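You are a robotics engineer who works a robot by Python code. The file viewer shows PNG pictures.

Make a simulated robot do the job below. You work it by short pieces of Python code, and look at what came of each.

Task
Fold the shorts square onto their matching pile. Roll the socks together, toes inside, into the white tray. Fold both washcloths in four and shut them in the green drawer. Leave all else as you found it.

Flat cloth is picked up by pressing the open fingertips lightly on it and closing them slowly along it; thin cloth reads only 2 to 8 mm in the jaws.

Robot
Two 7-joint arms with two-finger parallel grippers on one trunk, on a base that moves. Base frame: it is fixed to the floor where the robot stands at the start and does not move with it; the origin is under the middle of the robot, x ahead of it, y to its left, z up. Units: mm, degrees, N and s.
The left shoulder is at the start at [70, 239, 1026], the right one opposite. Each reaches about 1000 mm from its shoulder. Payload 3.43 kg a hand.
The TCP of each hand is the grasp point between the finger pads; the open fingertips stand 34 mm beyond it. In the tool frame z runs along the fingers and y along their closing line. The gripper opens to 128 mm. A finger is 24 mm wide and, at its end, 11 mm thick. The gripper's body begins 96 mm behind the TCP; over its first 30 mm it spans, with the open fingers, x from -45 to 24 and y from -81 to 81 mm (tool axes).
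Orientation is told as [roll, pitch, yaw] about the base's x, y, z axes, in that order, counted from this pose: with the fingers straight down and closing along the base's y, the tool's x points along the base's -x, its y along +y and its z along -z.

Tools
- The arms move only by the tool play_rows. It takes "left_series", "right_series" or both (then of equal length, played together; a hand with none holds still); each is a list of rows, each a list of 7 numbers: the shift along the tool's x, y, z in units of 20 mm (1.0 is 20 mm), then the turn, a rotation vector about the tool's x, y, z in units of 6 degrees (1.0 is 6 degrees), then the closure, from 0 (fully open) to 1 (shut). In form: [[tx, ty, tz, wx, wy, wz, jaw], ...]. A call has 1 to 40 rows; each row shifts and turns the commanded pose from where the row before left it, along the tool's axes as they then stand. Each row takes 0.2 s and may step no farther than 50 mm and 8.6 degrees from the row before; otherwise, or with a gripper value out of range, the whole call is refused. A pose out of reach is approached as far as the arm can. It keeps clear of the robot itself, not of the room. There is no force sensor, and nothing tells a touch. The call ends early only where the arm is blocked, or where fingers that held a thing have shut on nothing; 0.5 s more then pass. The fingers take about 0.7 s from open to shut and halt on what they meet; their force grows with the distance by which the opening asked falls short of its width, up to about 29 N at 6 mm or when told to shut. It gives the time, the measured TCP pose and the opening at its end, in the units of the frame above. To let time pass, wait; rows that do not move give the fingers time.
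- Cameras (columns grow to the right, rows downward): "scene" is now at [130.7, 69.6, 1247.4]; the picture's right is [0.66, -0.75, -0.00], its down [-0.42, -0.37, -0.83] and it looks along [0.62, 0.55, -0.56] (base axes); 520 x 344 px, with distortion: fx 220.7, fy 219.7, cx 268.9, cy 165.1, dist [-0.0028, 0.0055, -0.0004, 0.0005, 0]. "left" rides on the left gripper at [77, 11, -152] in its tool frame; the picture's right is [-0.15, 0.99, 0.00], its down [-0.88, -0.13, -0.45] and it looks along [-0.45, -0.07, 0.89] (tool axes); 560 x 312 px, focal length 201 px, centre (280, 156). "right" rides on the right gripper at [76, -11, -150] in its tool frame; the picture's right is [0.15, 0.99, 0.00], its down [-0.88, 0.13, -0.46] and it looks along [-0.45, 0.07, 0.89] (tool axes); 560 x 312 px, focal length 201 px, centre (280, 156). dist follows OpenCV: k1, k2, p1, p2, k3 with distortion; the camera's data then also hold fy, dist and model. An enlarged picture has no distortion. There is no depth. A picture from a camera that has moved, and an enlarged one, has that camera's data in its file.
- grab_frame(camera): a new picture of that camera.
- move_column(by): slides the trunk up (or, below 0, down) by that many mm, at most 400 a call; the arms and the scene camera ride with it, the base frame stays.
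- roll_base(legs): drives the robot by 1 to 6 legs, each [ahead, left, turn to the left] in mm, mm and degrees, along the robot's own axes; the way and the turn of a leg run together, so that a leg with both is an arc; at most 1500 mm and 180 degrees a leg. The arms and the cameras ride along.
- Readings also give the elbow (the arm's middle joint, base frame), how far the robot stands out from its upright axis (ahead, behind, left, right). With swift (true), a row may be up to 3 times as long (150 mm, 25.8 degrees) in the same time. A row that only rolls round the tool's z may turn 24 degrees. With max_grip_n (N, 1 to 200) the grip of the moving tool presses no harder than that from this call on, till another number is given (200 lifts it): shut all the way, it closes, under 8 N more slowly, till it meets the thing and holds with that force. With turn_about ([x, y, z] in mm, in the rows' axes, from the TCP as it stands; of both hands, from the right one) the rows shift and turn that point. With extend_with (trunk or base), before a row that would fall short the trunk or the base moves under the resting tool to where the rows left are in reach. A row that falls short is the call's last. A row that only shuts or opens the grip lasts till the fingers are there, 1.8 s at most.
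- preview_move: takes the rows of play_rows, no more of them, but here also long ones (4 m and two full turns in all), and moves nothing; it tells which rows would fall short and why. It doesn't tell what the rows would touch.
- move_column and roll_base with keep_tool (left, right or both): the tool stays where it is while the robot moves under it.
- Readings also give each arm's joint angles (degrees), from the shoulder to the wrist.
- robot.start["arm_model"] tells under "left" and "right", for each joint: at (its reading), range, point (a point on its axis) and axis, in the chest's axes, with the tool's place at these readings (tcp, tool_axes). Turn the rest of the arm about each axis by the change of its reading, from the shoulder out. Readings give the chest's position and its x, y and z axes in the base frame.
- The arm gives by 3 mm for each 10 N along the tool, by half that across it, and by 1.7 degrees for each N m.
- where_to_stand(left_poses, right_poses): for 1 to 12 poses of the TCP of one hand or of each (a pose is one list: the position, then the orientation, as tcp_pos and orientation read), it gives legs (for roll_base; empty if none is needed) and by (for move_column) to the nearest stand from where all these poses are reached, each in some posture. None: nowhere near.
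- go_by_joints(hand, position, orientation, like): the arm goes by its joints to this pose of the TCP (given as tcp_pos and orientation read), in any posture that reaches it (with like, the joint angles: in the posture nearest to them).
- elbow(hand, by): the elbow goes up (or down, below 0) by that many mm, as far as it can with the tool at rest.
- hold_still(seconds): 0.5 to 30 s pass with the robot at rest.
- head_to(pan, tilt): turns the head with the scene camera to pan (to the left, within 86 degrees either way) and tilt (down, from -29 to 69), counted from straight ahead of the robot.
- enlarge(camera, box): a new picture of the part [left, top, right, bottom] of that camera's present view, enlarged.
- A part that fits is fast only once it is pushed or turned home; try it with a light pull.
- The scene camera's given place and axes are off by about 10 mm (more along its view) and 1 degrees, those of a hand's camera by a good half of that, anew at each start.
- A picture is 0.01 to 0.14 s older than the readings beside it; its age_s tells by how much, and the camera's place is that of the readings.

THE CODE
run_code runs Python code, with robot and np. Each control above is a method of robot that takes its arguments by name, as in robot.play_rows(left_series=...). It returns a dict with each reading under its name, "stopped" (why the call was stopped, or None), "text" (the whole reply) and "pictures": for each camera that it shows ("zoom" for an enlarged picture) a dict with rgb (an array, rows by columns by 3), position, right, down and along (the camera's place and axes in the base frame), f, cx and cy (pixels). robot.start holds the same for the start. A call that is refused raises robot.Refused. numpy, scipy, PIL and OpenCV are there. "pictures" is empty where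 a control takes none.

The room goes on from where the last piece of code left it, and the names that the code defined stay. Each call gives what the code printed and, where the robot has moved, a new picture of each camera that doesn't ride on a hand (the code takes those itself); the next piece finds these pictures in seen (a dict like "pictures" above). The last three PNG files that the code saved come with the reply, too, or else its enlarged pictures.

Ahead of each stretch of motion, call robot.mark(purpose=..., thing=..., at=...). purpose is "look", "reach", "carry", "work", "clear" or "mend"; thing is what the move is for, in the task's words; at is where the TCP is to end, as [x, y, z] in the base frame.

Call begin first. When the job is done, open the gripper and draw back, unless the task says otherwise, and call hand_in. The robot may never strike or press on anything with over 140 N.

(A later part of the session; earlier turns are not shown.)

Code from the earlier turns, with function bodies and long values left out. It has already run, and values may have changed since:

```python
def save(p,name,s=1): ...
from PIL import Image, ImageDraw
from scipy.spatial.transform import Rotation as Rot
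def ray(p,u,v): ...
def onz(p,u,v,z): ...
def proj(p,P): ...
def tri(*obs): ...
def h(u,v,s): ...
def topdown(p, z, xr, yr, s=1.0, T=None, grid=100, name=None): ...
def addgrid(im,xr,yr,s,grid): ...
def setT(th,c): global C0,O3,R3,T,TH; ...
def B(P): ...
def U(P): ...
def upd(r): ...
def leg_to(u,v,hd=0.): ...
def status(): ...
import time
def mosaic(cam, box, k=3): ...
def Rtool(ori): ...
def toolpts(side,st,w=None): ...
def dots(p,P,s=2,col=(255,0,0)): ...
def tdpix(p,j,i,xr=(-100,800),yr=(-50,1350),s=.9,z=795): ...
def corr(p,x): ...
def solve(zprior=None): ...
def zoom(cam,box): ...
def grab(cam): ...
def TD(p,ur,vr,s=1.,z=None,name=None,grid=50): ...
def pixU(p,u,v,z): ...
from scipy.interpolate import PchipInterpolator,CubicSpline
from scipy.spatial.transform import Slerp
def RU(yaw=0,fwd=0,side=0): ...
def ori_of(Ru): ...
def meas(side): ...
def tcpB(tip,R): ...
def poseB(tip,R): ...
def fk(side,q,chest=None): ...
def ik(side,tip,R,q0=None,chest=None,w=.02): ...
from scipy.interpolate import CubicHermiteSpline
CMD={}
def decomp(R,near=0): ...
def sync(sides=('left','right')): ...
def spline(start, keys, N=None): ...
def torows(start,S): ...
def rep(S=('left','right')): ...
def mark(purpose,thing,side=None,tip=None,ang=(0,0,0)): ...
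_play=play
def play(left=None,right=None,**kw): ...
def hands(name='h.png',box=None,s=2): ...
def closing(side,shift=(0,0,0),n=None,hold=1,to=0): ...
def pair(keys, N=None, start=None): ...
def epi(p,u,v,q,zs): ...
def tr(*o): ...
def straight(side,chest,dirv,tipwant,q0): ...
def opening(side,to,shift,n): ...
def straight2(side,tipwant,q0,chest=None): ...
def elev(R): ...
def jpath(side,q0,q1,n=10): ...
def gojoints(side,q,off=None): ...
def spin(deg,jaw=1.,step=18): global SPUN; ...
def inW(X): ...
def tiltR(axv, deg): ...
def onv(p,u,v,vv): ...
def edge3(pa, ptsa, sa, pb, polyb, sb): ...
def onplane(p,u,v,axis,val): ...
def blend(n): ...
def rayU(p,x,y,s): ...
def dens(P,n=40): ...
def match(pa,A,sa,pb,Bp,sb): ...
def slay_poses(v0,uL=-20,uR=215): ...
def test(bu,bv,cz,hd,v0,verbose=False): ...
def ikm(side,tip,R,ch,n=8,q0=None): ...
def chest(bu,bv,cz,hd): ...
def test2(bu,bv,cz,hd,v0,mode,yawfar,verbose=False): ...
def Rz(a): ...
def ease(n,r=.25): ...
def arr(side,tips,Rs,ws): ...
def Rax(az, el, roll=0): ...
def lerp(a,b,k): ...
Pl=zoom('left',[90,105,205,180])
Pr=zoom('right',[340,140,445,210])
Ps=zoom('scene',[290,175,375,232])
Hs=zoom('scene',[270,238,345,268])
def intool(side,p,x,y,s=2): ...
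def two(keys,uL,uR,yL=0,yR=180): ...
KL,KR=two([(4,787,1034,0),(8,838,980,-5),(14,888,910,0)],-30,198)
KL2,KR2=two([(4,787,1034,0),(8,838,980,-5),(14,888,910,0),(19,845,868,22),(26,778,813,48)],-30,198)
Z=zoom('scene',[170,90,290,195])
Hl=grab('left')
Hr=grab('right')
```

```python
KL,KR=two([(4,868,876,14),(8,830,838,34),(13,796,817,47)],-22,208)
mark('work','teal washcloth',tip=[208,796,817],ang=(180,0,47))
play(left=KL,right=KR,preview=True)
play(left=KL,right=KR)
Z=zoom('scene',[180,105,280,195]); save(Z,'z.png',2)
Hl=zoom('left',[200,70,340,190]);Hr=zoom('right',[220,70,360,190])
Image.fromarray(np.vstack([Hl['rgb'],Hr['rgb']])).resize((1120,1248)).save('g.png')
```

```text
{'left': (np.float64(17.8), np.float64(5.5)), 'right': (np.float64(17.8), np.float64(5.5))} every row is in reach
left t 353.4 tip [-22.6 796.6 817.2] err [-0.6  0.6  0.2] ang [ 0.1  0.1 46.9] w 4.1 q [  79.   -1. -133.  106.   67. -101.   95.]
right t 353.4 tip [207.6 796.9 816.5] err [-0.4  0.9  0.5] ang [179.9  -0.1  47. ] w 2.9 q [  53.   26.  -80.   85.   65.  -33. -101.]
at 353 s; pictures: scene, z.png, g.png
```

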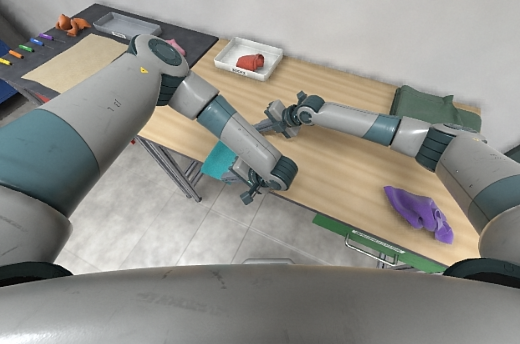

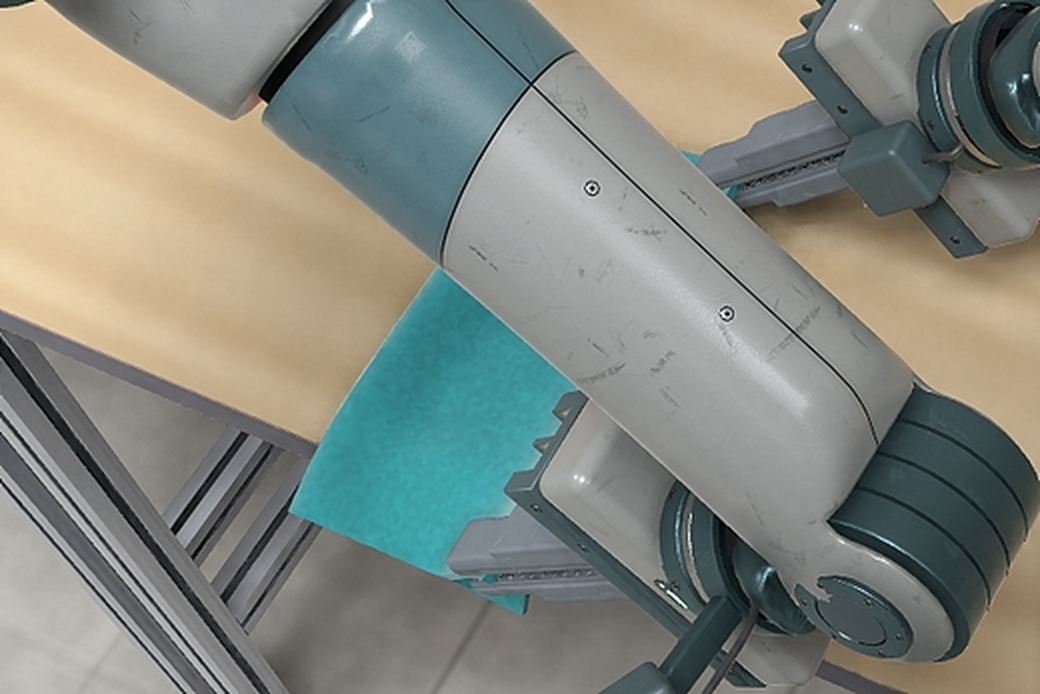

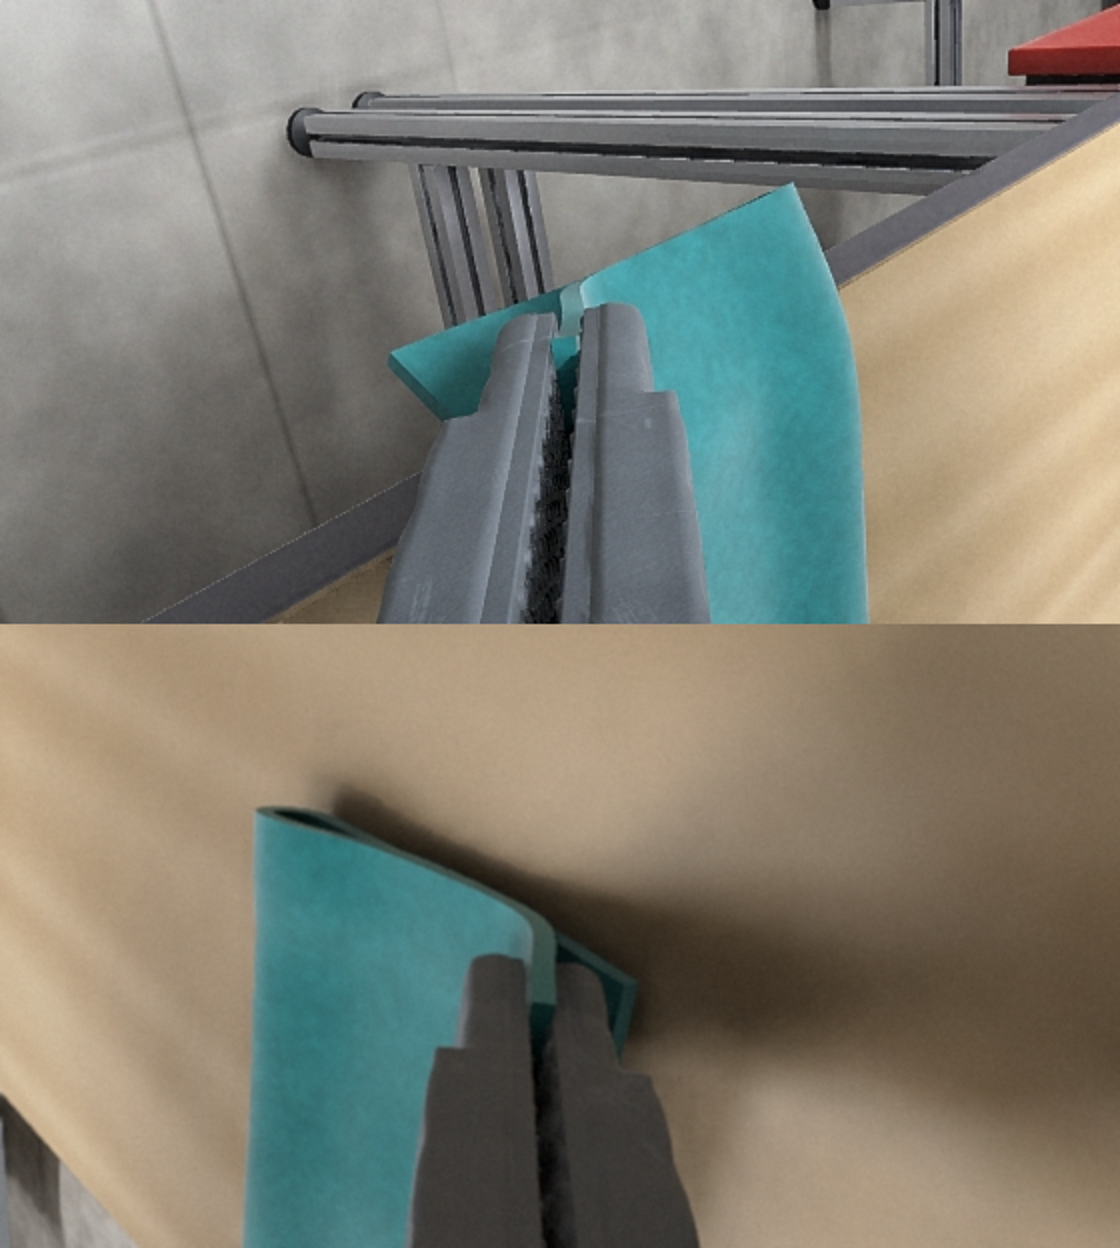

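```python
print(onplane(Hr,632/2,(983-624)/2,2,803), tr((Z,527,612,2),(Hl,390,357,2)), tr((Z,291,511,2),(Hl,793,184,2)))
mark('clear','teal washcloth',tip=[208,745,865],ang=(180,0,47))
KL=[(3,[-22,793,820,0,0,47,15]),(8,[-30,745,862,0,0,45,22])]
KR=[(3,[208,793,819,180,0,47,15]),(8,[208,745,862,180,0,45,22])]
play(left=KL,right=KR)
Hl=zoom('left',[200,70,380,220]);Hr=zoom('right',[190,70,370,220])
Image.fromarray(np.vstack([Hl['rgb'],Hr['rgb']])).resize((1120,1248)).save('g.png')
```

```text
[216.1 784.3 803. ] (array([-27.2, 774.5, 783.7]), [0.4, 0.4]) (array([-33.7, 890.9, 803. ]), [1.1, 1.1])
left t 355.6 tip [-30.7 745.7 862.6] err [-0.7  0.7  0.6] ang [ 0.   0.1 45.3] w 22.3 q [  81.   -4. -127.  111.   73. -106.   99.]
right t 355.6 tip [208.2 745.5 862.8] err [0.2 0.5 0.8] ang [179.9   0.3  45.1] w 21.8 q [ 55.  34. -79.  97.  64. -39. -95.]
at 356 s; pictures: scene, g.png
```

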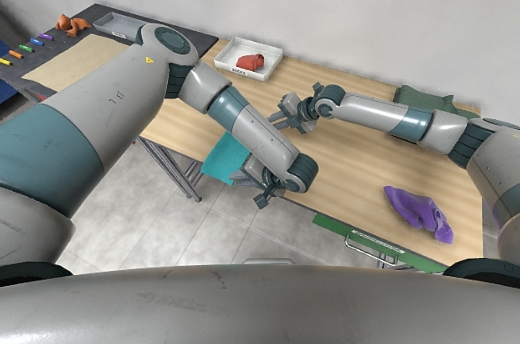

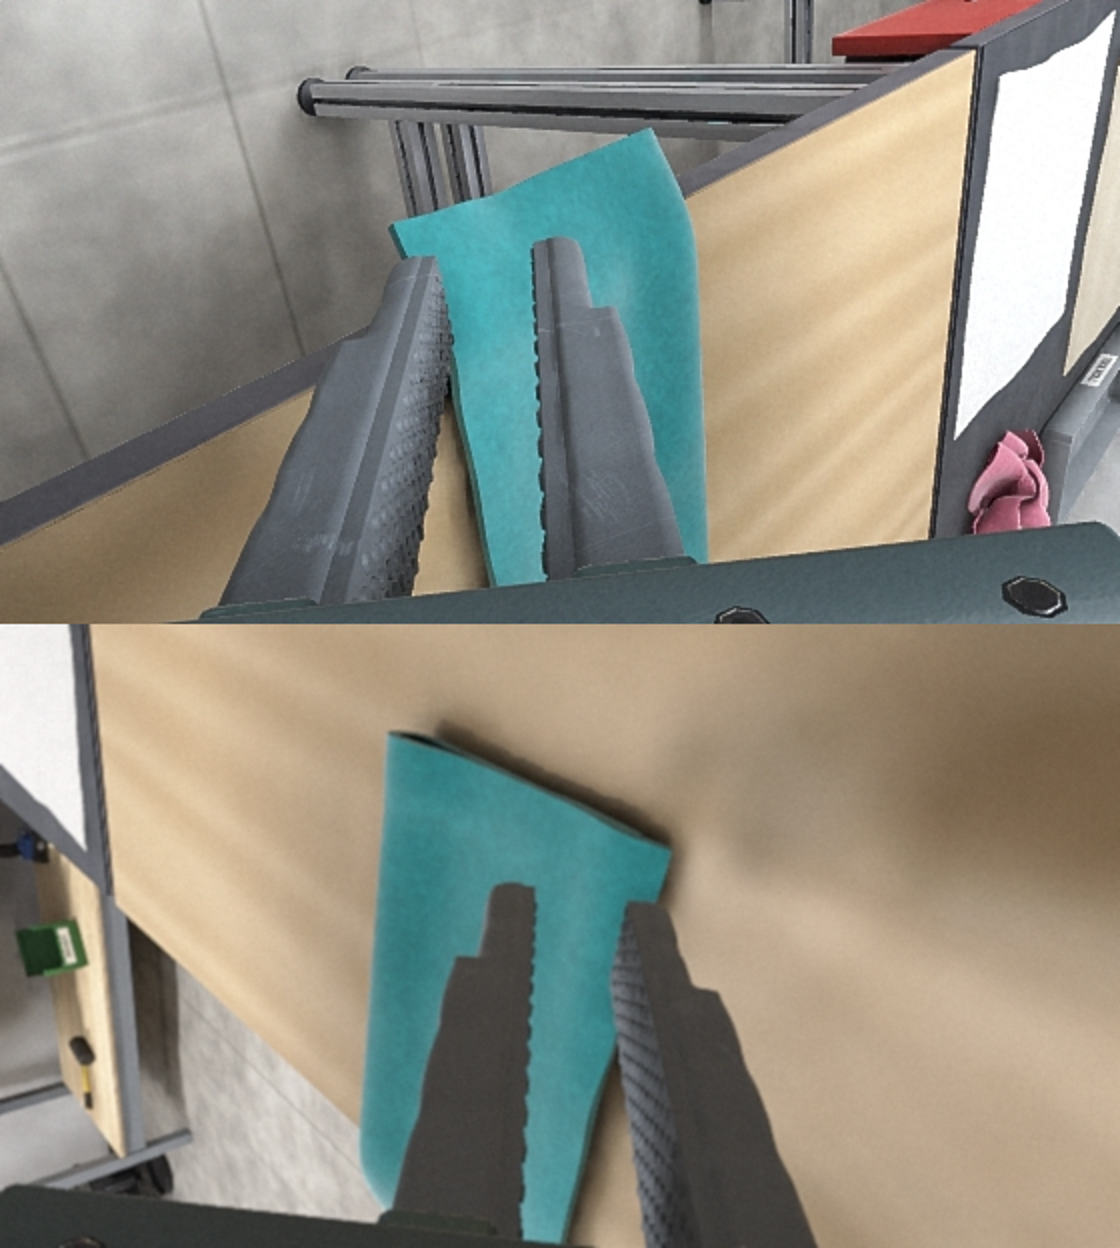

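```python
es=[(820,298),(790,320),(762,342),(745,325),(730,305),(715,285),(690,255),(670,246),(648,265),(645,305),(660,350),(700,420),(730,490),(750,550),(790,578),(860,578),(938,562)]
print('with right cam');E=match(Ps,es[:13],2,Pr,[(857,208),(845,232),(825,265),(805,310),(797,322),(770,370),(745,420),(735,475),(770,488)],2)
print('with left cam');E2=match(Ps,es[5:],2,Pl,[(155,303),(190,265),(222,238),(232,265),(238,305),(290,350),(340,385),(370,420),(388,450),(362,430),(345,405)],2)
print('ridge',tr((Ps,597,252,2),(Pl,450,417,2),(Pr,695,312,2)))
print('far edge');E3=match(Ps,[(820,298),(770,240),(700,185),(620,125),(560,108),(450,130),(290,126),(170,146),(73,187)],2,Pr,[(857,208),(820,170),(750,130),(680,110),(600,128),(480,155),(350,195),(270,255),(200,298)],2)
Q=zoom('scene',[375,175,465,250]);save(Q,'q.png',2)
```

```text
with right cam
(820, 298) [135. 102. 804.] 3.9
(790, 320) [128. 111. 808.] 0.1
(762, 342) [119. 123. 815.] 0.0
(745, 325) [121. 129. 823.] 0.0
(730, 305) [124. 135. 830.] 0.0
(715, 285) [127. 140. 837.] 0.0
(690, 255) [131. 149. 847.] 0.1
(670, 246) [131. 156. 854.] 0.0
(648, 265) [124. 164. 859.] 0.1
(645, 305) [107. 173. 877.] 0.0
(660, 350) [ 99. 168. 868.] 0.0
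(700, 420) [ 94. 148. 829.] 0.1
(730, 490) [ 81. 137. 813.] 0.0
with left cam
(715, 285) [125. 143. 843.] 0.0
(690, 255) [130. 150. 850.] 0.0
(670, 246) [129. 157. 857.] 0.0
(648, 265) [121. 167. 866.] 0.0
(645, 305) [112. 168. 862.] 0.1
(660, 350) [101. 166. 862.] 0.1
(700, 420) [ 86. 156. 853.] 0.1
(730, 490) [ 68. 153. 856.] 0.0
(750, 550) [ 62. 139. 823.] 0.1
(790, 578) [ 59. 124. 808.] 0.1
(860, 578) [ 59. 108. 810.] 0.1
(938, 562) [ 75.  66. 763.] 0.1
ridge (array([135.5, 167.9, 838.4]), [1.8, 4.7, 3.4])
far edge
(820, 298) [135. 102. 804.] 3.9
(770, 240) [148. 115. 814.] 0.1
(700, 185) [166. 129. 810.] 0.0
(620, 125) [183. 149. 813.] 0.1
(560, 108) [189. 164. 811.] 0.2
(450, 130) [185. 193. 804.] 0.1
(290, 126) [185. 238. 806.] 0.4
(170, 146) [177. 273. 812.] 0.2
(73, 187) [165. 300. 812.] 1.0
at 356 s; pictures: q.png
```

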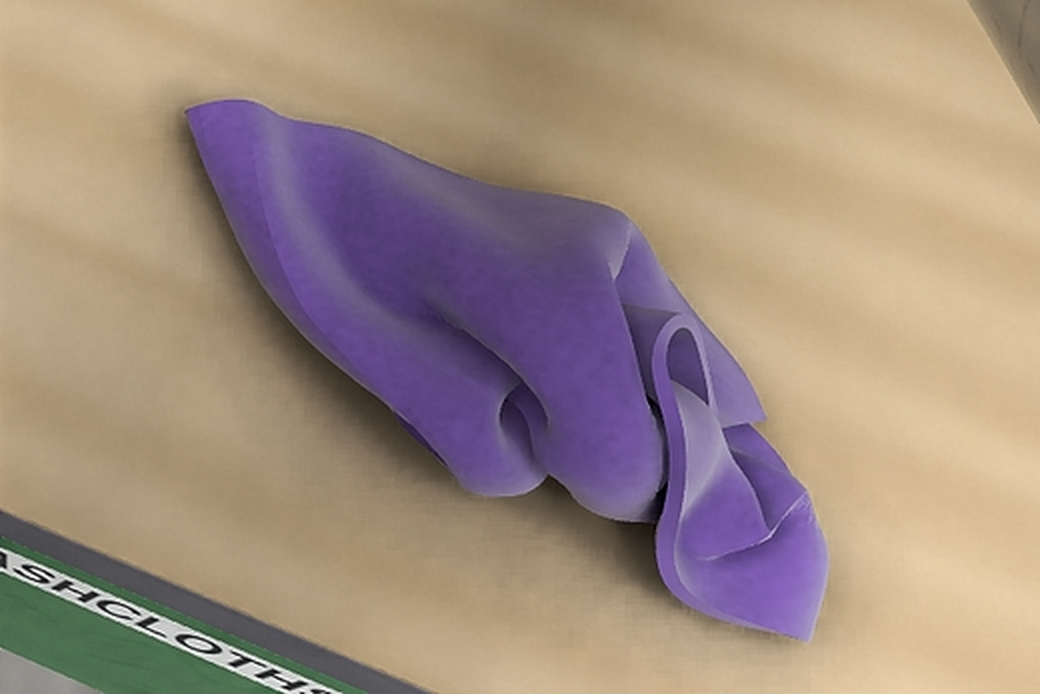

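```python
def upper(uc,v,zc,th,w,yaw=90):
    t=np.radians(th);return [uc-w/2*np.cos(t),v,zc-w/2*np.sin(t),yaw,th,0,w]
print('drawer front',onplane(Hs,170/2,268/2,2,712),onplane(Hs,835/2,268/2,2,712))
KR=[(5,[200,660,930,170,5,35,40]),(14,[110,270,945,115,25,8,100]),(21,upper(88,103,880,35,122))]
KL=[(6,[-20,760,930,-5,5,30,30]),(21,[10,860,1020,-60,15,-25,50])]
play(left=KL,right=KR,preview=True);
mark('reach','purple washcloth',tip=KR[-1][1][:3],ang=KR[-1][1][3:6])
play(left=KL,right=KR)
Q=zoom('scene',[375,175,480,260]);save(Q,'q.png',2)
Hr=grab('right');save(Hr,'hr.png',2)
Zt=zoom('scene',[190,115,280,195]);save(Zt,'zt.png',2)
```

```text
drawer front [  2.2 344.1 712. ] [  1.9 184.8 712. ]
{'left': (np.float64(15.4), np.float64(5.9)), 'right': (np.float64(46.8), np.float64(7.0))} right hand would fall short: row 12, 13, 14, 15, 16, 17 (row 12: joint 4 at its end (1 is at the shoulder); short by 9.0 mm and 1.0 degrees; another posture of the arm reaches the last pose; with extend_with the robot looks for a place from which the rows are in reach)
clock: 358.8
left_tcp_pos: [369.9, 871.3, 1004.7]
left_orientation: [12.3, -5.1, -0.2]
left_gripper_width: 38.2
left_joint angles: [98.0, 29.7, -115.0, 133.3, 68.9, -77.6, 59.3]
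left_elbow: [141.0, 1060.0, 1357.0]
right_tcp_pos: [662.5, 572.1, 973.3]
right_orientation: [-24.1, 0.2, 155.1]
right_gripper_width: 81.8
right_joint angles: [50.7, 68.9, -72.8, 144.3, 45.2, -76.5, -31.0]
right_elbow: [768.0, 180.0, 1208.0]
right hand out of reach, approached as far as the arm can: row 12 (row 12: joint 4 at its end (1 is at the shoulder); short by 9.0 mm and 1.0 degrees)
left joints allow a turn about the tool's z of: [240.0, -120.0]
right joints allow a turn about the tool's z of: [240.0, -150.0]
trunk travel left (down, up): [-796.0, 144.0]
robot x, y, heading: [153.3, 438.1, 48.0]
stands out: [530.0, 300.0, 500.0, 700.0]
chest position: [159.0, 439.7, 1315.8]
chest axes: [[0.6674, 0.7447, -0.0038], [-0.7447, 0.6674, 0.001], [0.0033, 0.0021, 1.0]]
head pan, tilt: [0.1, 59.9]
left t 358.8 tip [ -8.6 793.2 971.6] err [-18.6 -66.8 -48.4] ang [-21.9   9.4   9.4] w 38.2 q [  98.   30. -115.  133.   69.  -78.   59.]
right t 358.8 tip [148.8 407.2 942.3] err [110.8 304.2  97.3] ang [134.8  17.8  16.6] w 81.8 q [ 51.  69. -73. 144.  45. -76. -31.]
Traceback (most recent call last):
  File "code117", line 8, in <module>
    play(left=KL,right=KR)
    ~~~~^^^^^^^^^^^^^^^^^^
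  File "code14", line 11, in play
    return _play(left=S.get('left'),right=S.get('right'),**kw)
  File "code12", line 41, in play
    print(r['text']);rep();raise RuntimeError('stopped or off')
                           ^^^^^^^^^^^^^^^^^^^^^^^^^^^^^^^^^^^^
RuntimeError: stopped or off
at 359 s; pictures: scene
```

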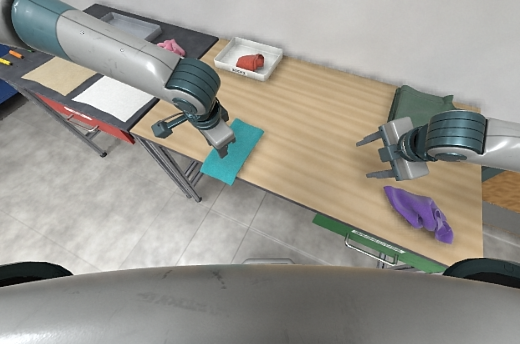

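```python
def go(left=None,right=None,**kw):
    K={s:v for s,v in(('left',left),('right',right)) if v is not None}
    if not any(isinstance(v,np.ndarray) for v in K.values()):
        N0=max(v[-1][0] for v in K.values())
        for N in range(int(N0),200):
            S={s:spline(CMD[s],[(t*N/N0,k) for t,k in v],N) for s,v in K.items()}
            if all(np.linalg.norm(r[:3])*20<49 and np.linalg.norm(r[3:6])*6<8.5 for s in S for r in torows(CMD[s],S[s])): break
    else:
        N=max(len(v) if isinstance(v,np.ndarray) else int(v[-1][0]) for v in K.values())
        S={s:(np.vstack([v]+[v[-1:]]*(N-len(v))) if isinstance(v,np.ndarray) else spline(CMD[s],v,N)) for s,v in K.items()}
    t=robot.preview_move(**{s+'_series':torows(CMD[s],v)[:40] for s,v in S.items()})['text']
    if not t.startswith('every row is in reach'): raise RuntimeError('NOT PLAYED: '+t)
    return _play(left=S.get('left'),right=S.get('right'),**kw)
upd(robot.move_column(by=100));sync();CMD['left'][6]=38;CMD['right'][6]=82
KR=[(7,[90,200,960,108,28,6,110]),(13,upper(88,103,880,35,122))]
KL=[(13,[10,860,1050,-60,15,-25,50])]
go(left=KL,right=KR)
Q=zoom('scene',[360,175,480,265]);save(Q,'q.png',2)
Hr=grab('right');save(Hr,'hr.png',2)
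Zt=zoom('scene',[190,125,280,205]);save(Zt,'zt.png',2)
```

```text
Traceback (most recent call last):
  File "code118", line 17, in <module>
    go(left=KL,right=KR)
    ~~^^^^^^^^^^^^^^^^^^
  File "code118", line 12, in go
    if not t.startswith('every row is in reach'): raise RuntimeError('NOT PLAYED: '+t)
                                                  ^^^^^^^^^^^^^^^^^^^^^^^^^^^^^^^^^^^^
RuntimeError: NOT PLAYED: right hand would fall short: row 1, 2, 3, 4, 5 (row 1: joint 4 at its end (1 is at the shoulder); short by 5.0 mm and 1.0 degrees; another posture of the arm reaches the last pose; with extend_with the robot looks for a place from which the rows are in reach)
at 360 s; pictures: scene
```

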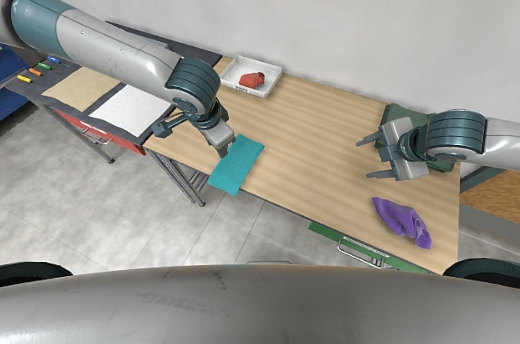

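```python
KR=[(3,[145,385,990,130,17,15,90]),(8,[100,220,935,108,26,6,112]),(14,upper(88,103,880,35,122))]
KL=[(14,[10,860,1050,-60,15,-25,50])]
go(left=KL,right=KR)
Q=zoom('scene',[350,175,470,265]);save(Q,'q.png',2)
Hr=grab('right');save(Hr,'hr.png',2)
Zt=zoom('scene',[190,125,280,205]);save(Zt,'zt.png',2)
```

```text
left t 363.8 tip [  10.5  860.4 1050.3] err [0.5 0.4 0.3] ang [-60.1  14.8 -25. ] w 50.2 q [  92.   56. -115.  118.   94.  -42.  -27.]
right t 363.8 tip [ 38.6 102.7 846.6] err [ 0.5 -0.3  1.6] ang [90.1 35.   0.1] w 121.7 q [  6.  83. -94. 128. -33. -65.  45.]
at 364 s; pictures: scene, q.png, hr.png, zt.png
```

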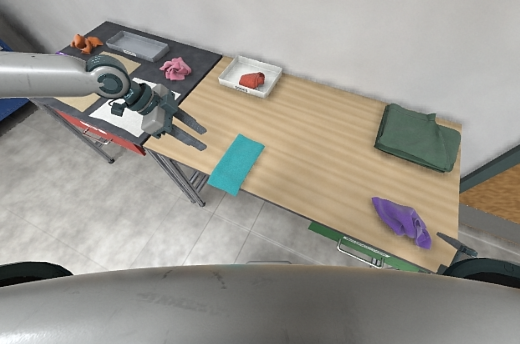

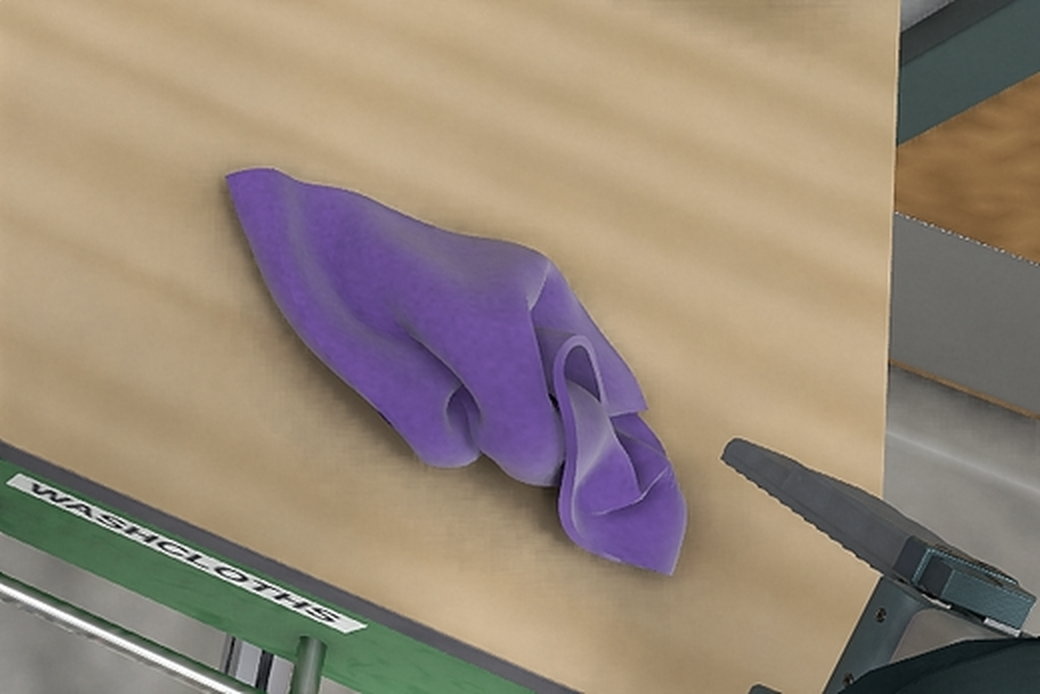

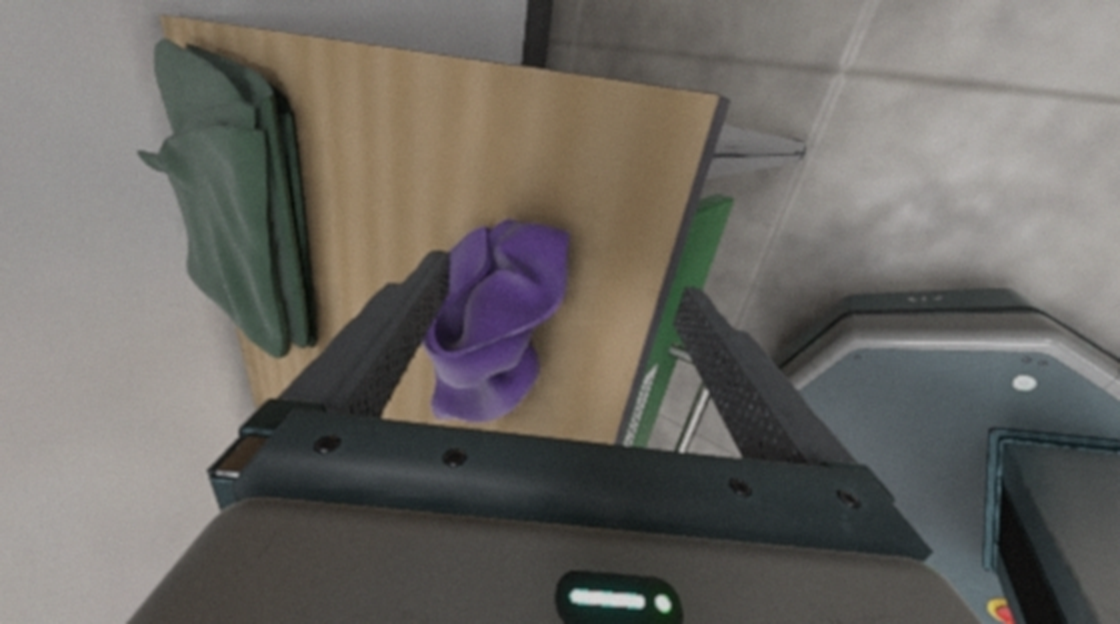

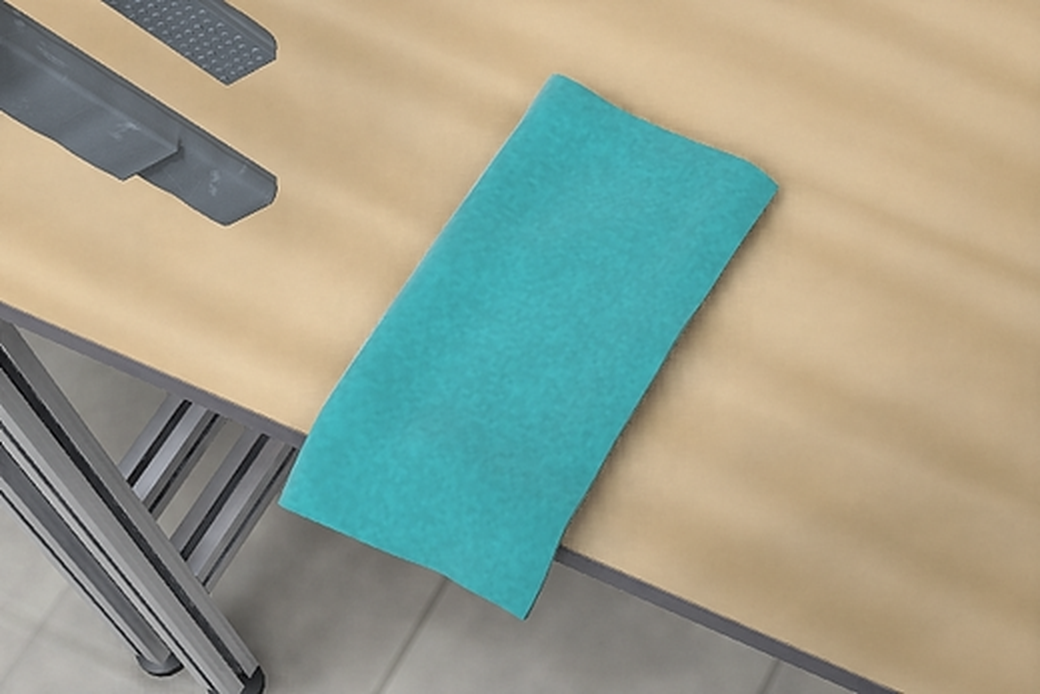

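```python
Hr=zoom('right',[205,100,305,185]);save(Hr,'hr.png',2)
Q=zoom('scene',[405,218,445,256]);save(Q,'q.png',2)
Hr0=grab('right')
print('table edge',onplane(Hr0,720/2,97/2,2,800.5),onplane(Hr0,618/2,440/2,2,800.5))
```

```text
table edge [  2.5   3.6 800.5] [  1.4 222.3 800.5]
at 364 s; pictures: hr.png, q.png
```

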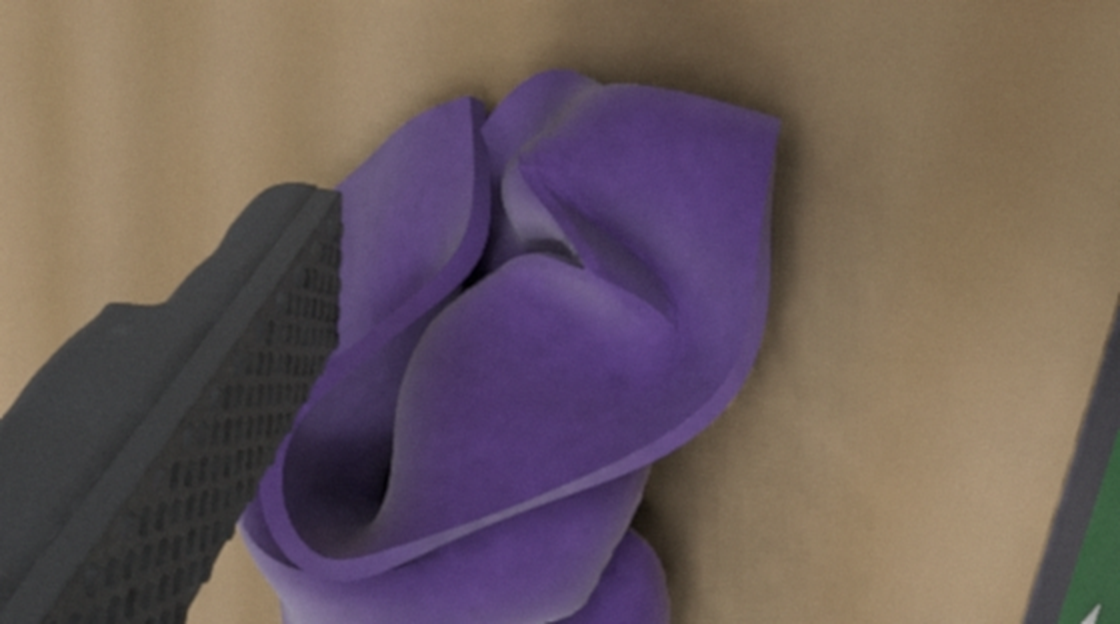

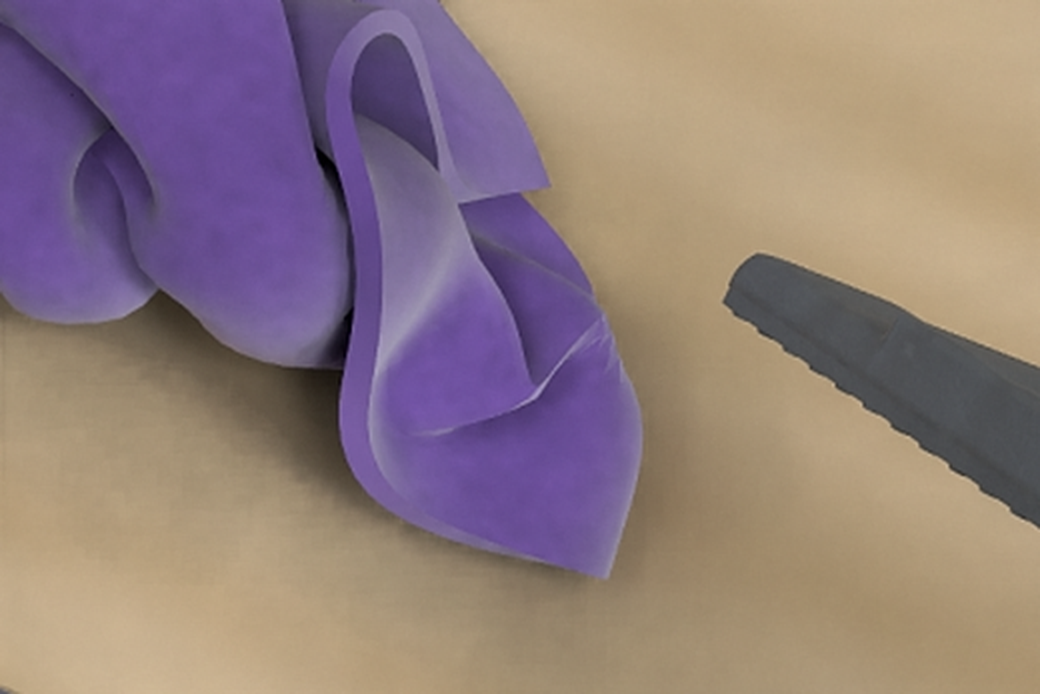

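```python
print('P2',tr((Q,608,578,2),(Hr,779,120,2)))
print('crease end',tr((Q,415,434,2),(Hr,676,325,2)))
print('crease mid',tr((Q,535,398,2),(Hr,585,268,2)), tr((Q,603,322,2),(Hr,520,160,2)))
E=match(Q,[(608,578),(630,490),(642,425),(625,375),(600,305),(575,250)],2,Hr,[(779,120),(700,98),(640,85),(600,82),(560,70),(520,88),(485,125)],2)
E=match(Q,[(608,578),(520,560),(440,535),(380,495),(357,430),(362,330)],2,Hr,[(779,120),(770,200),(765,300),(745,370),(690,425),(620,470),(500,520),(400,555)],2)
for q in [(700,160),(660,170),(640,200),(680,230)]: print(q,onplane(Hr,q[0]/2,q[1]/2,2,808),onplane(Hr,q[0]/2,q[1]/2,2,816))
```

```text
P2 (array([ 62.7,  85.7, 812.2]), [0.8, 0.8])
crease end (array([ 71.2, 124.3, 820. ]), [1.1, 1.1])
crease mid (array([ 80.3, 113.1, 835.5]), [1.3, 1.3]) (array([100.8, 101.3, 831.4]), [0.7, 0.7])
(608, 578) [ 63.  86. 812.] 1.6
(630, 490) [ 78.  86. 816.] 0.1
(642, 425) [ 90.  86. 819.] 0.1
(625, 375) [ 99.  89. 816.] 0.0
(600, 305) [112.  92. 812.] 0.1
(575, 250) [120.  99. 815.] 0.0
(608, 578) [ 59.  90. 820.] 0.0
(520, 560) [ 46. 117. 843.] 0.0
(440, 535) [ 51. 122. 828.] 1.9
(380, 495) [ 58. 128. 818.] 0.9
(357, 430) [ 89. 109. 768.] 0.0
(362, 330) [ 73. 149. 847.] 0.1
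(700, 160) [ 80.4  98.8 808. ] [ 75.2  95.7 816. ]
(660, 170) [ 88.6 103.3 808. ] [ 83.1 100.  816. ]
(640, 200) [ 92.1 110.2 808. ] [ 86.4 106.7 816. ]
(680, 230) [ 82.5 112.7 808. ] [ 77.1 109.1 816. ]
at 364 s; pictures: none, as the robot has not moved
```

```python
rows=[]
for k in ease(6,.3): rows.append(upper(88+3*k,103-8*k,880-78*k,35,122))
rows.append(rows[-1])
for k in ease(12,.25): rows.append(upper(91-85*k,95,802,35+33*k,122))
A=np.array(rows)
mark('reach','purple washcloth',tip=A[-1][:3],ang=A[-1][3:6])
go(right=A)
Hr=zoom('right',[170,70,330,200]);save(Hr,'hr.png',2)
Q=zoom('scene',[360,195,470,280]);save(Q,'q.png',2)
```

```text
right t 367.9 tip [-15.6  94.9 748.9] err [ 1.3 -0.1  3.4] ang [90.9 68.2  0.5] w 122.2 q [ -9.  52. -96.  88. -62. -97.  64.]
at 368 s; pictures: scene, hr.png, q.png
```

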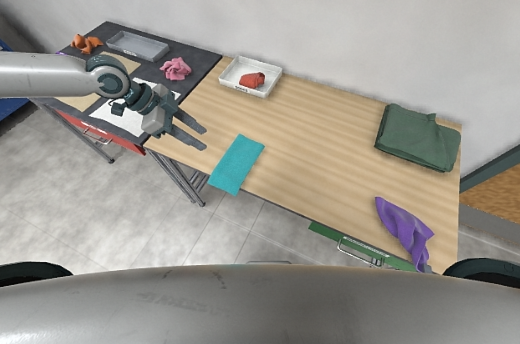

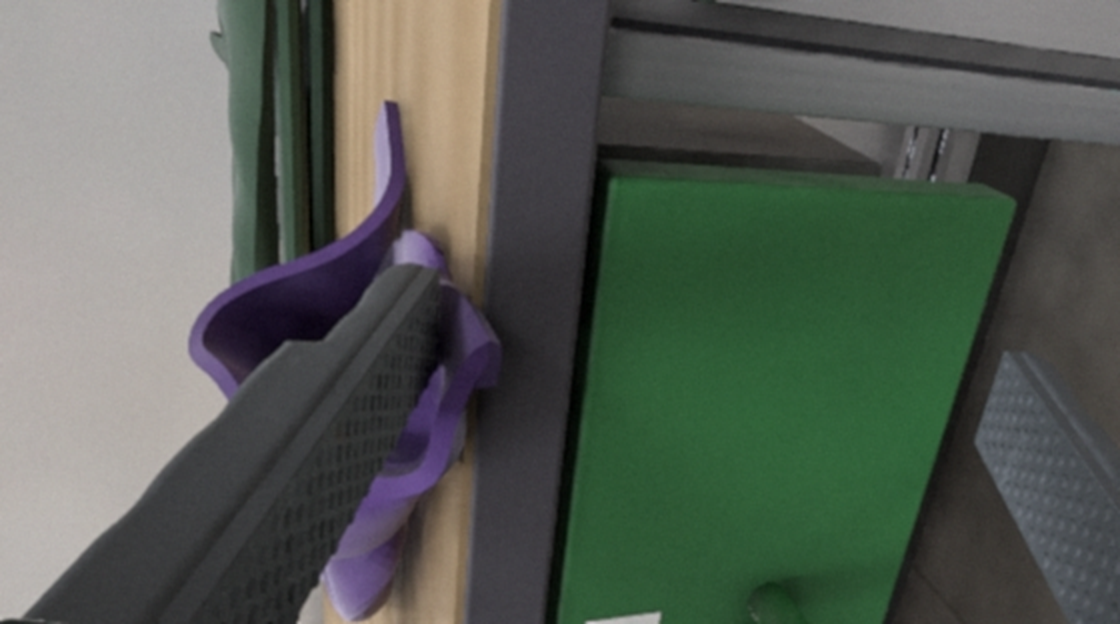

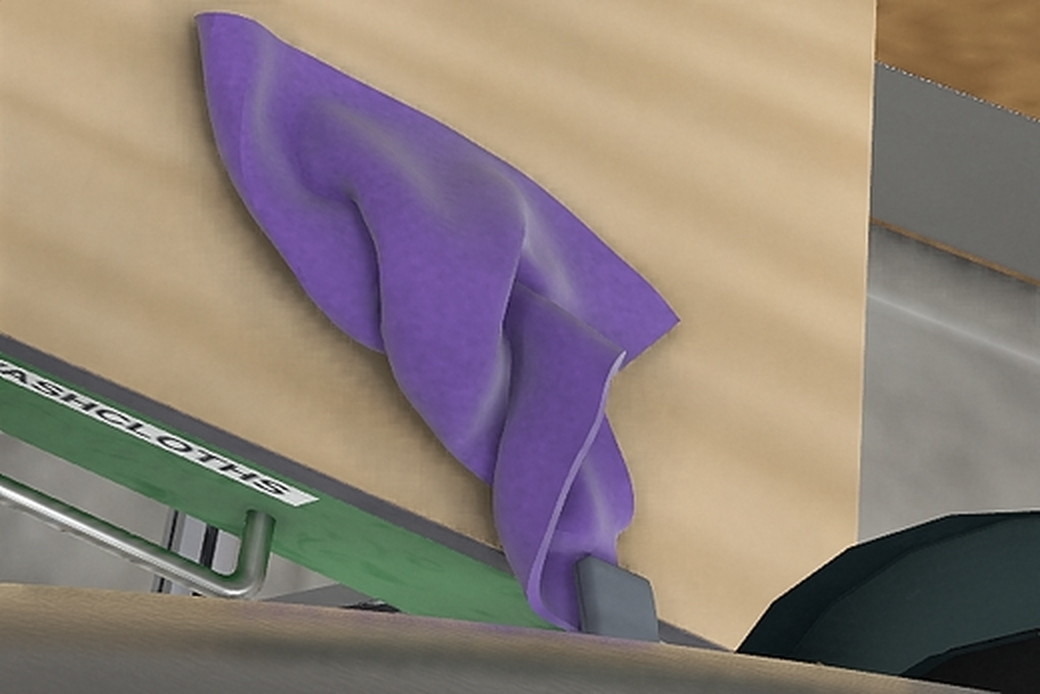

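```python
for vv in (84,90,96,102):
    print(vv,[onplane(Hr,x/2,y/2,1,vv).tolist() for x,y in [(440,280),(495,340),(445,420)]])
print(onplane(Q,618/2,533/2,2,806),onplane(Q,632/2,490/2,2,806))
print(match(Q,[(560,625),(535,600),(545,540),(575,470)],2,Hr,[(490,350),(445,415),(438,465),(415,488),(375,488)],2))
Hr2=zoom('right',[235,105,285,175]);save(Hr2,'hr.png',2)
```

```text
84 [[-2.8786968775613957, 84.0, 808.730747648545], [-31.726290753054286, 84.0, 803.4806123782126], [-60.07560220780235, 84.0, 816.7841661315182]]
90 [[12.313372342185943, 90.0, 806.1796481030016], [-18.87198278966119, 90.0, 800.504050560891], [-49.5186755181914, 90.0, 814.885702289041]]
96 [[27.505441561933253, 96.0, 803.6285485574581], [-6.017674826268092, 95.99999999999999, 797.5274887435693], [-38.96174882858048, 96.0, 812.9872384465638]]
102 [[42.69751078168062, 102.0, 801.0774490119146], [6.836633137124977, 102.0, 794.5509269262476], [-28.404822138969507, 102.0, 811.0887746040864]]
[ 25.  88. 806.] [ 44.4  84.4 806. ]
(560, 625) [-21. 107. 810.] 0.1
(535, 600) [-19. 123. 820.] 0.0
(545, 540) [ 14. 108. 794.] 0.1
(575, 470) [ 40. 111. 795.] 21.0
[[-20.8 107.5 809.9]
 [-18.9 122.6 820.1]
 [ 14.4 108.  793.8]
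 [ 40.  110.7 794.9]]
at 368 s; pictures: hr.png
```

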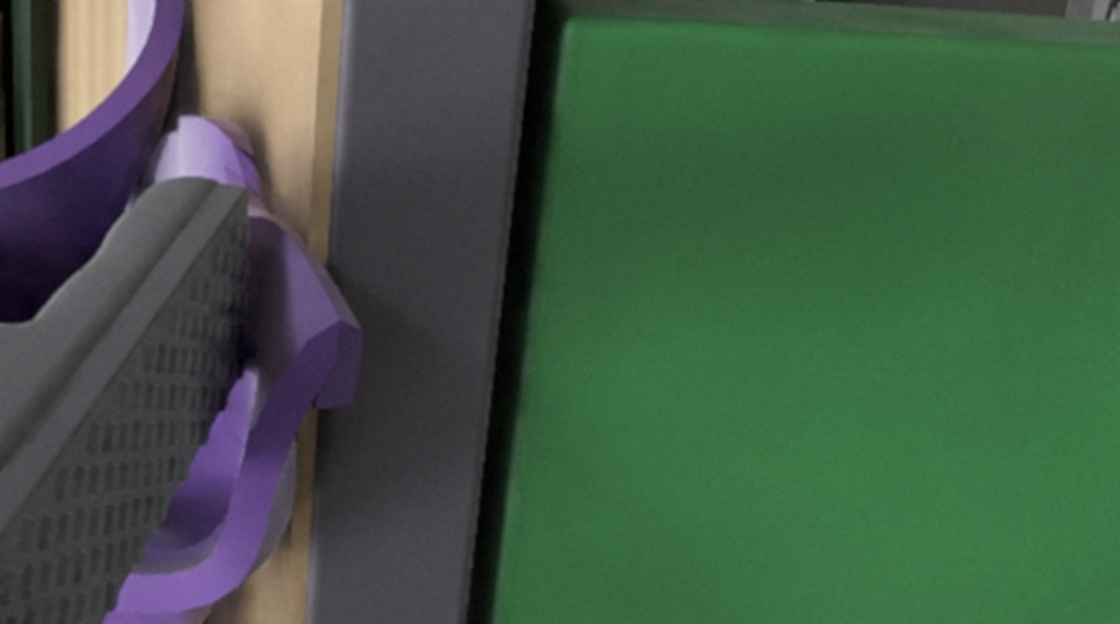

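```python
rows=[]
for k in ease(9,.15): rows.append(upper(6-5*k,95+2*k,802+1.5*k,68+8*k,122-100*k))
rows+= [upper(-1,97,805,76,12),[-3,97,804,90,76,0,0],[-3,97,804,90,76,0,0],[-3,97,804,90,76,0,0]]
go(right=np.array(rows))
go(right=[(6,[0,105,850,90,66,0,0])])
Hr=zoom('right',[215,85,325,185]);save(Hr,'hr.png',2)
Q=zoom('scene',[360,195,470,280]);save(Q,'q.png',2)
```

```text
right t 371.3 tip [ -2.4  96.4 805.1] err [ 0.6 -0.6  1.1] ang [90.5 76.   0.3] w 4.2 q [ -13.   55.  -90.   93.  -69. -103.   60.]
right t 372.8 tip [  0.6 104.1 850.6] err [ 0.6 -0.9  0.6] ang [90.8 66.1  0.5] w 4.2 q [-12.  65. -91. 111. -65. -98.  53.]
at 373 s; pictures: scene, hr.png, q.png
```

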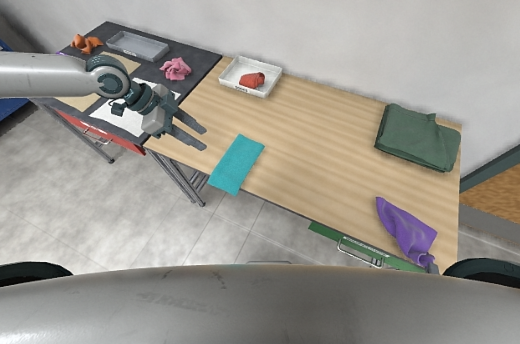

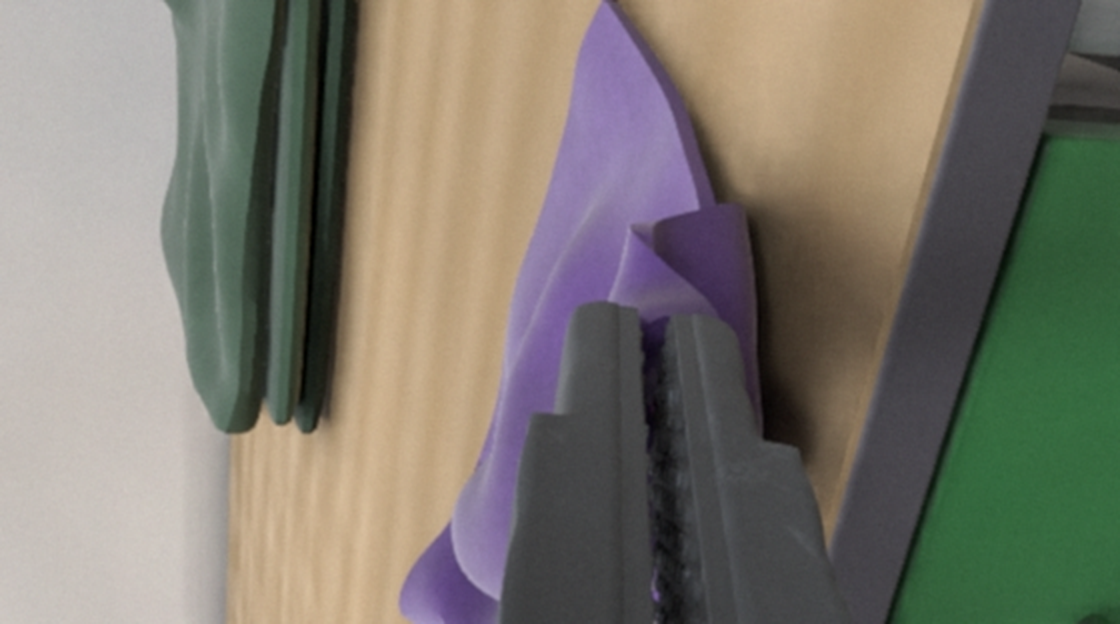

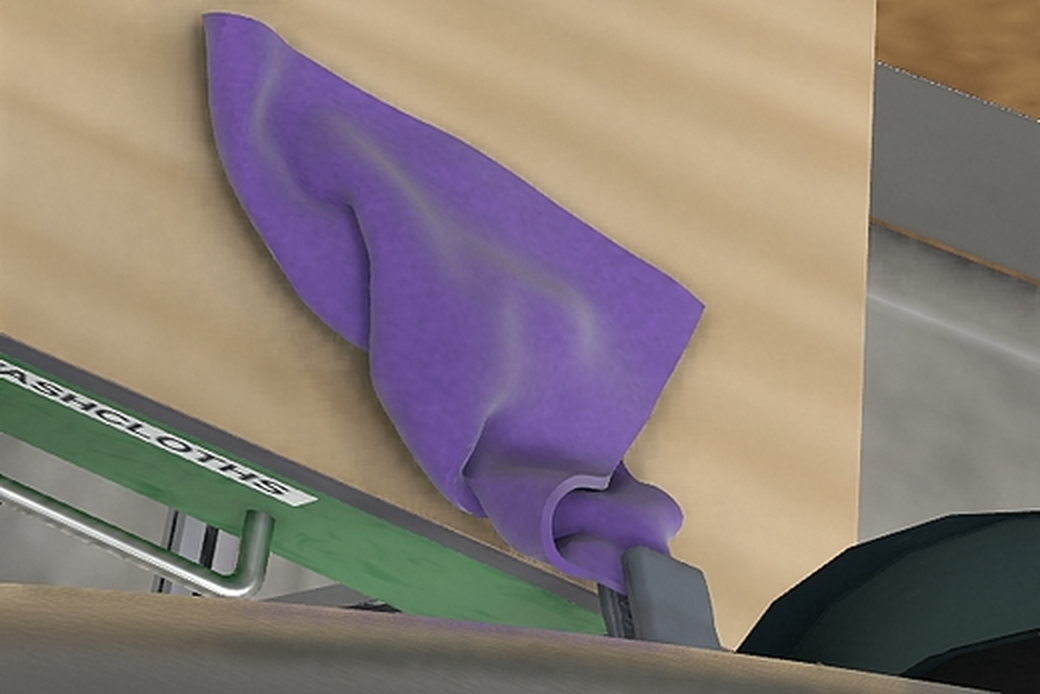

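```python
def Rup(az,el): return Rax(az,el,0)@np.diag([-1,-1,1.])   # camera on top
def rpath(side,keys,N=None):
    # keys (row,tip,R,w): smooth path, rotation by piecewise slerp
    c=CMD[side];ts=np.array([0]+[k[0] for k in keys],float);N=N or int(ts[-1])
    Y=np.array([np.r_[c[:3],c[6],0]]+[np.r_[k[1],k[3],i+1] for i,k in enumerate(keys)],float)
    Rs=Rot.from_matrix([RU(*c[3:6])]+[k[2] for k in keys]);ang=np.r_[0,np.cumsum([(Rs[i].inv()*Rs[i+1]).magnitude()+1e-6 for i in range(len(keys))])];Y[:,4]=ang
    d=PchipInterpolator(ts,Y).derivative()(ts);d[0]=0;d[-1]=0
    y=CubicHermiteSpline(ts,Y,d)(np.minimum(np.arange(1,N+1),ts[-1]))
    return arr(side,y[:,:3],Slerp(ang,Rs)(np.clip(y[:,4],0,ang[-1])).as_matrix(),y[:,3])
def chk(**K):
    for s,v in K.items():
        r=np.array(torows(CMD[s],v));print(s,len(v),round(np.linalg.norm(r[:,:3],axis=1).max()*20,1),round(np.linalg.norm(r[:,3:6],axis=1).max()*6,1))
    N=max(len(v) for v in K.values())
    print(robot.preview_move(**{s+'_series':torows(CMD[s],np.vstack([v]+[v[-1:]]*(N-len(v))))[:40] for s,v in K.items()})['text'])
print(decomp(Rup(15,22),180),decomp(Rax(0,5),0))
Rp=rpath('right',[(7,[170,190,940],Rz(0)@RU(115,62,0),0),(14,[300,380,1085],Rz(10)@RU(155,62,0),0),(22,[300,560,1160],Rup(15,22),0)])
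Lp=rpath('left',[(22,[190,620,960],Rax(-15,12),56)])
chk(left=Lp,right=Rp);print(Lp[-1],Rp[-1])
```

```text
[np.float64(215.5754418821392), np.float64(63.584421279924726), np.float64(32.6436089271247)] [np.float64(1.3324887078328698e-13), np.float64(85.0), np.float64(1.4541562544368193e-13)]
left 22 21.3 4.3
right 22 44.1 7.4
every row is in reach
[190.  620.  960.  -52.2  70.9 -50.6  56. ] [ 300.   560.  1160.   215.6   63.6   32.6    0. ]
at 373 s; pictures: scene
```

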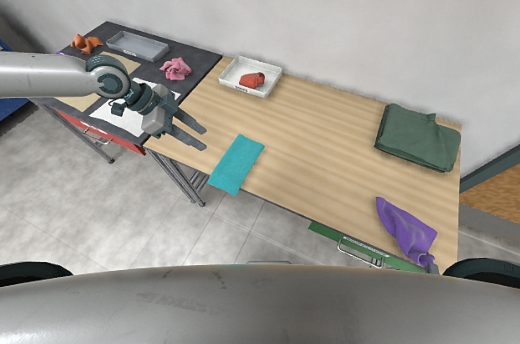

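```python
mark('carry','purple washcloth',tip=Rp[-1][:3],ang=Rp[-1][3:6])
go(left=Lp,right=Rp)
time.sleep(1)
Z=zoom('scene',[220,60,360,200]); save(Z,'z.png',2)
Hl=grab('left');Hr=grab('right');hands('h.png')
```

```text
left t 378.1 tip [189.3 620.1 959.5] err [-0.7  0.1 -0.5] ang [-51.6  70.6 -49.8] w 56.3 q [ 15.  18. -58. 103. -26. -26.  49.]
right t 378.1 tip [ 300.1  560.6 1159.6] err [ 0.1  0.6 -0.4] ang [215.7  63.4  32.7] w 3.7 q [  58.   42.  -82.  133.   -5. -100.  -93.]
at 381 s; pictures: scene, z.png, h.png
```

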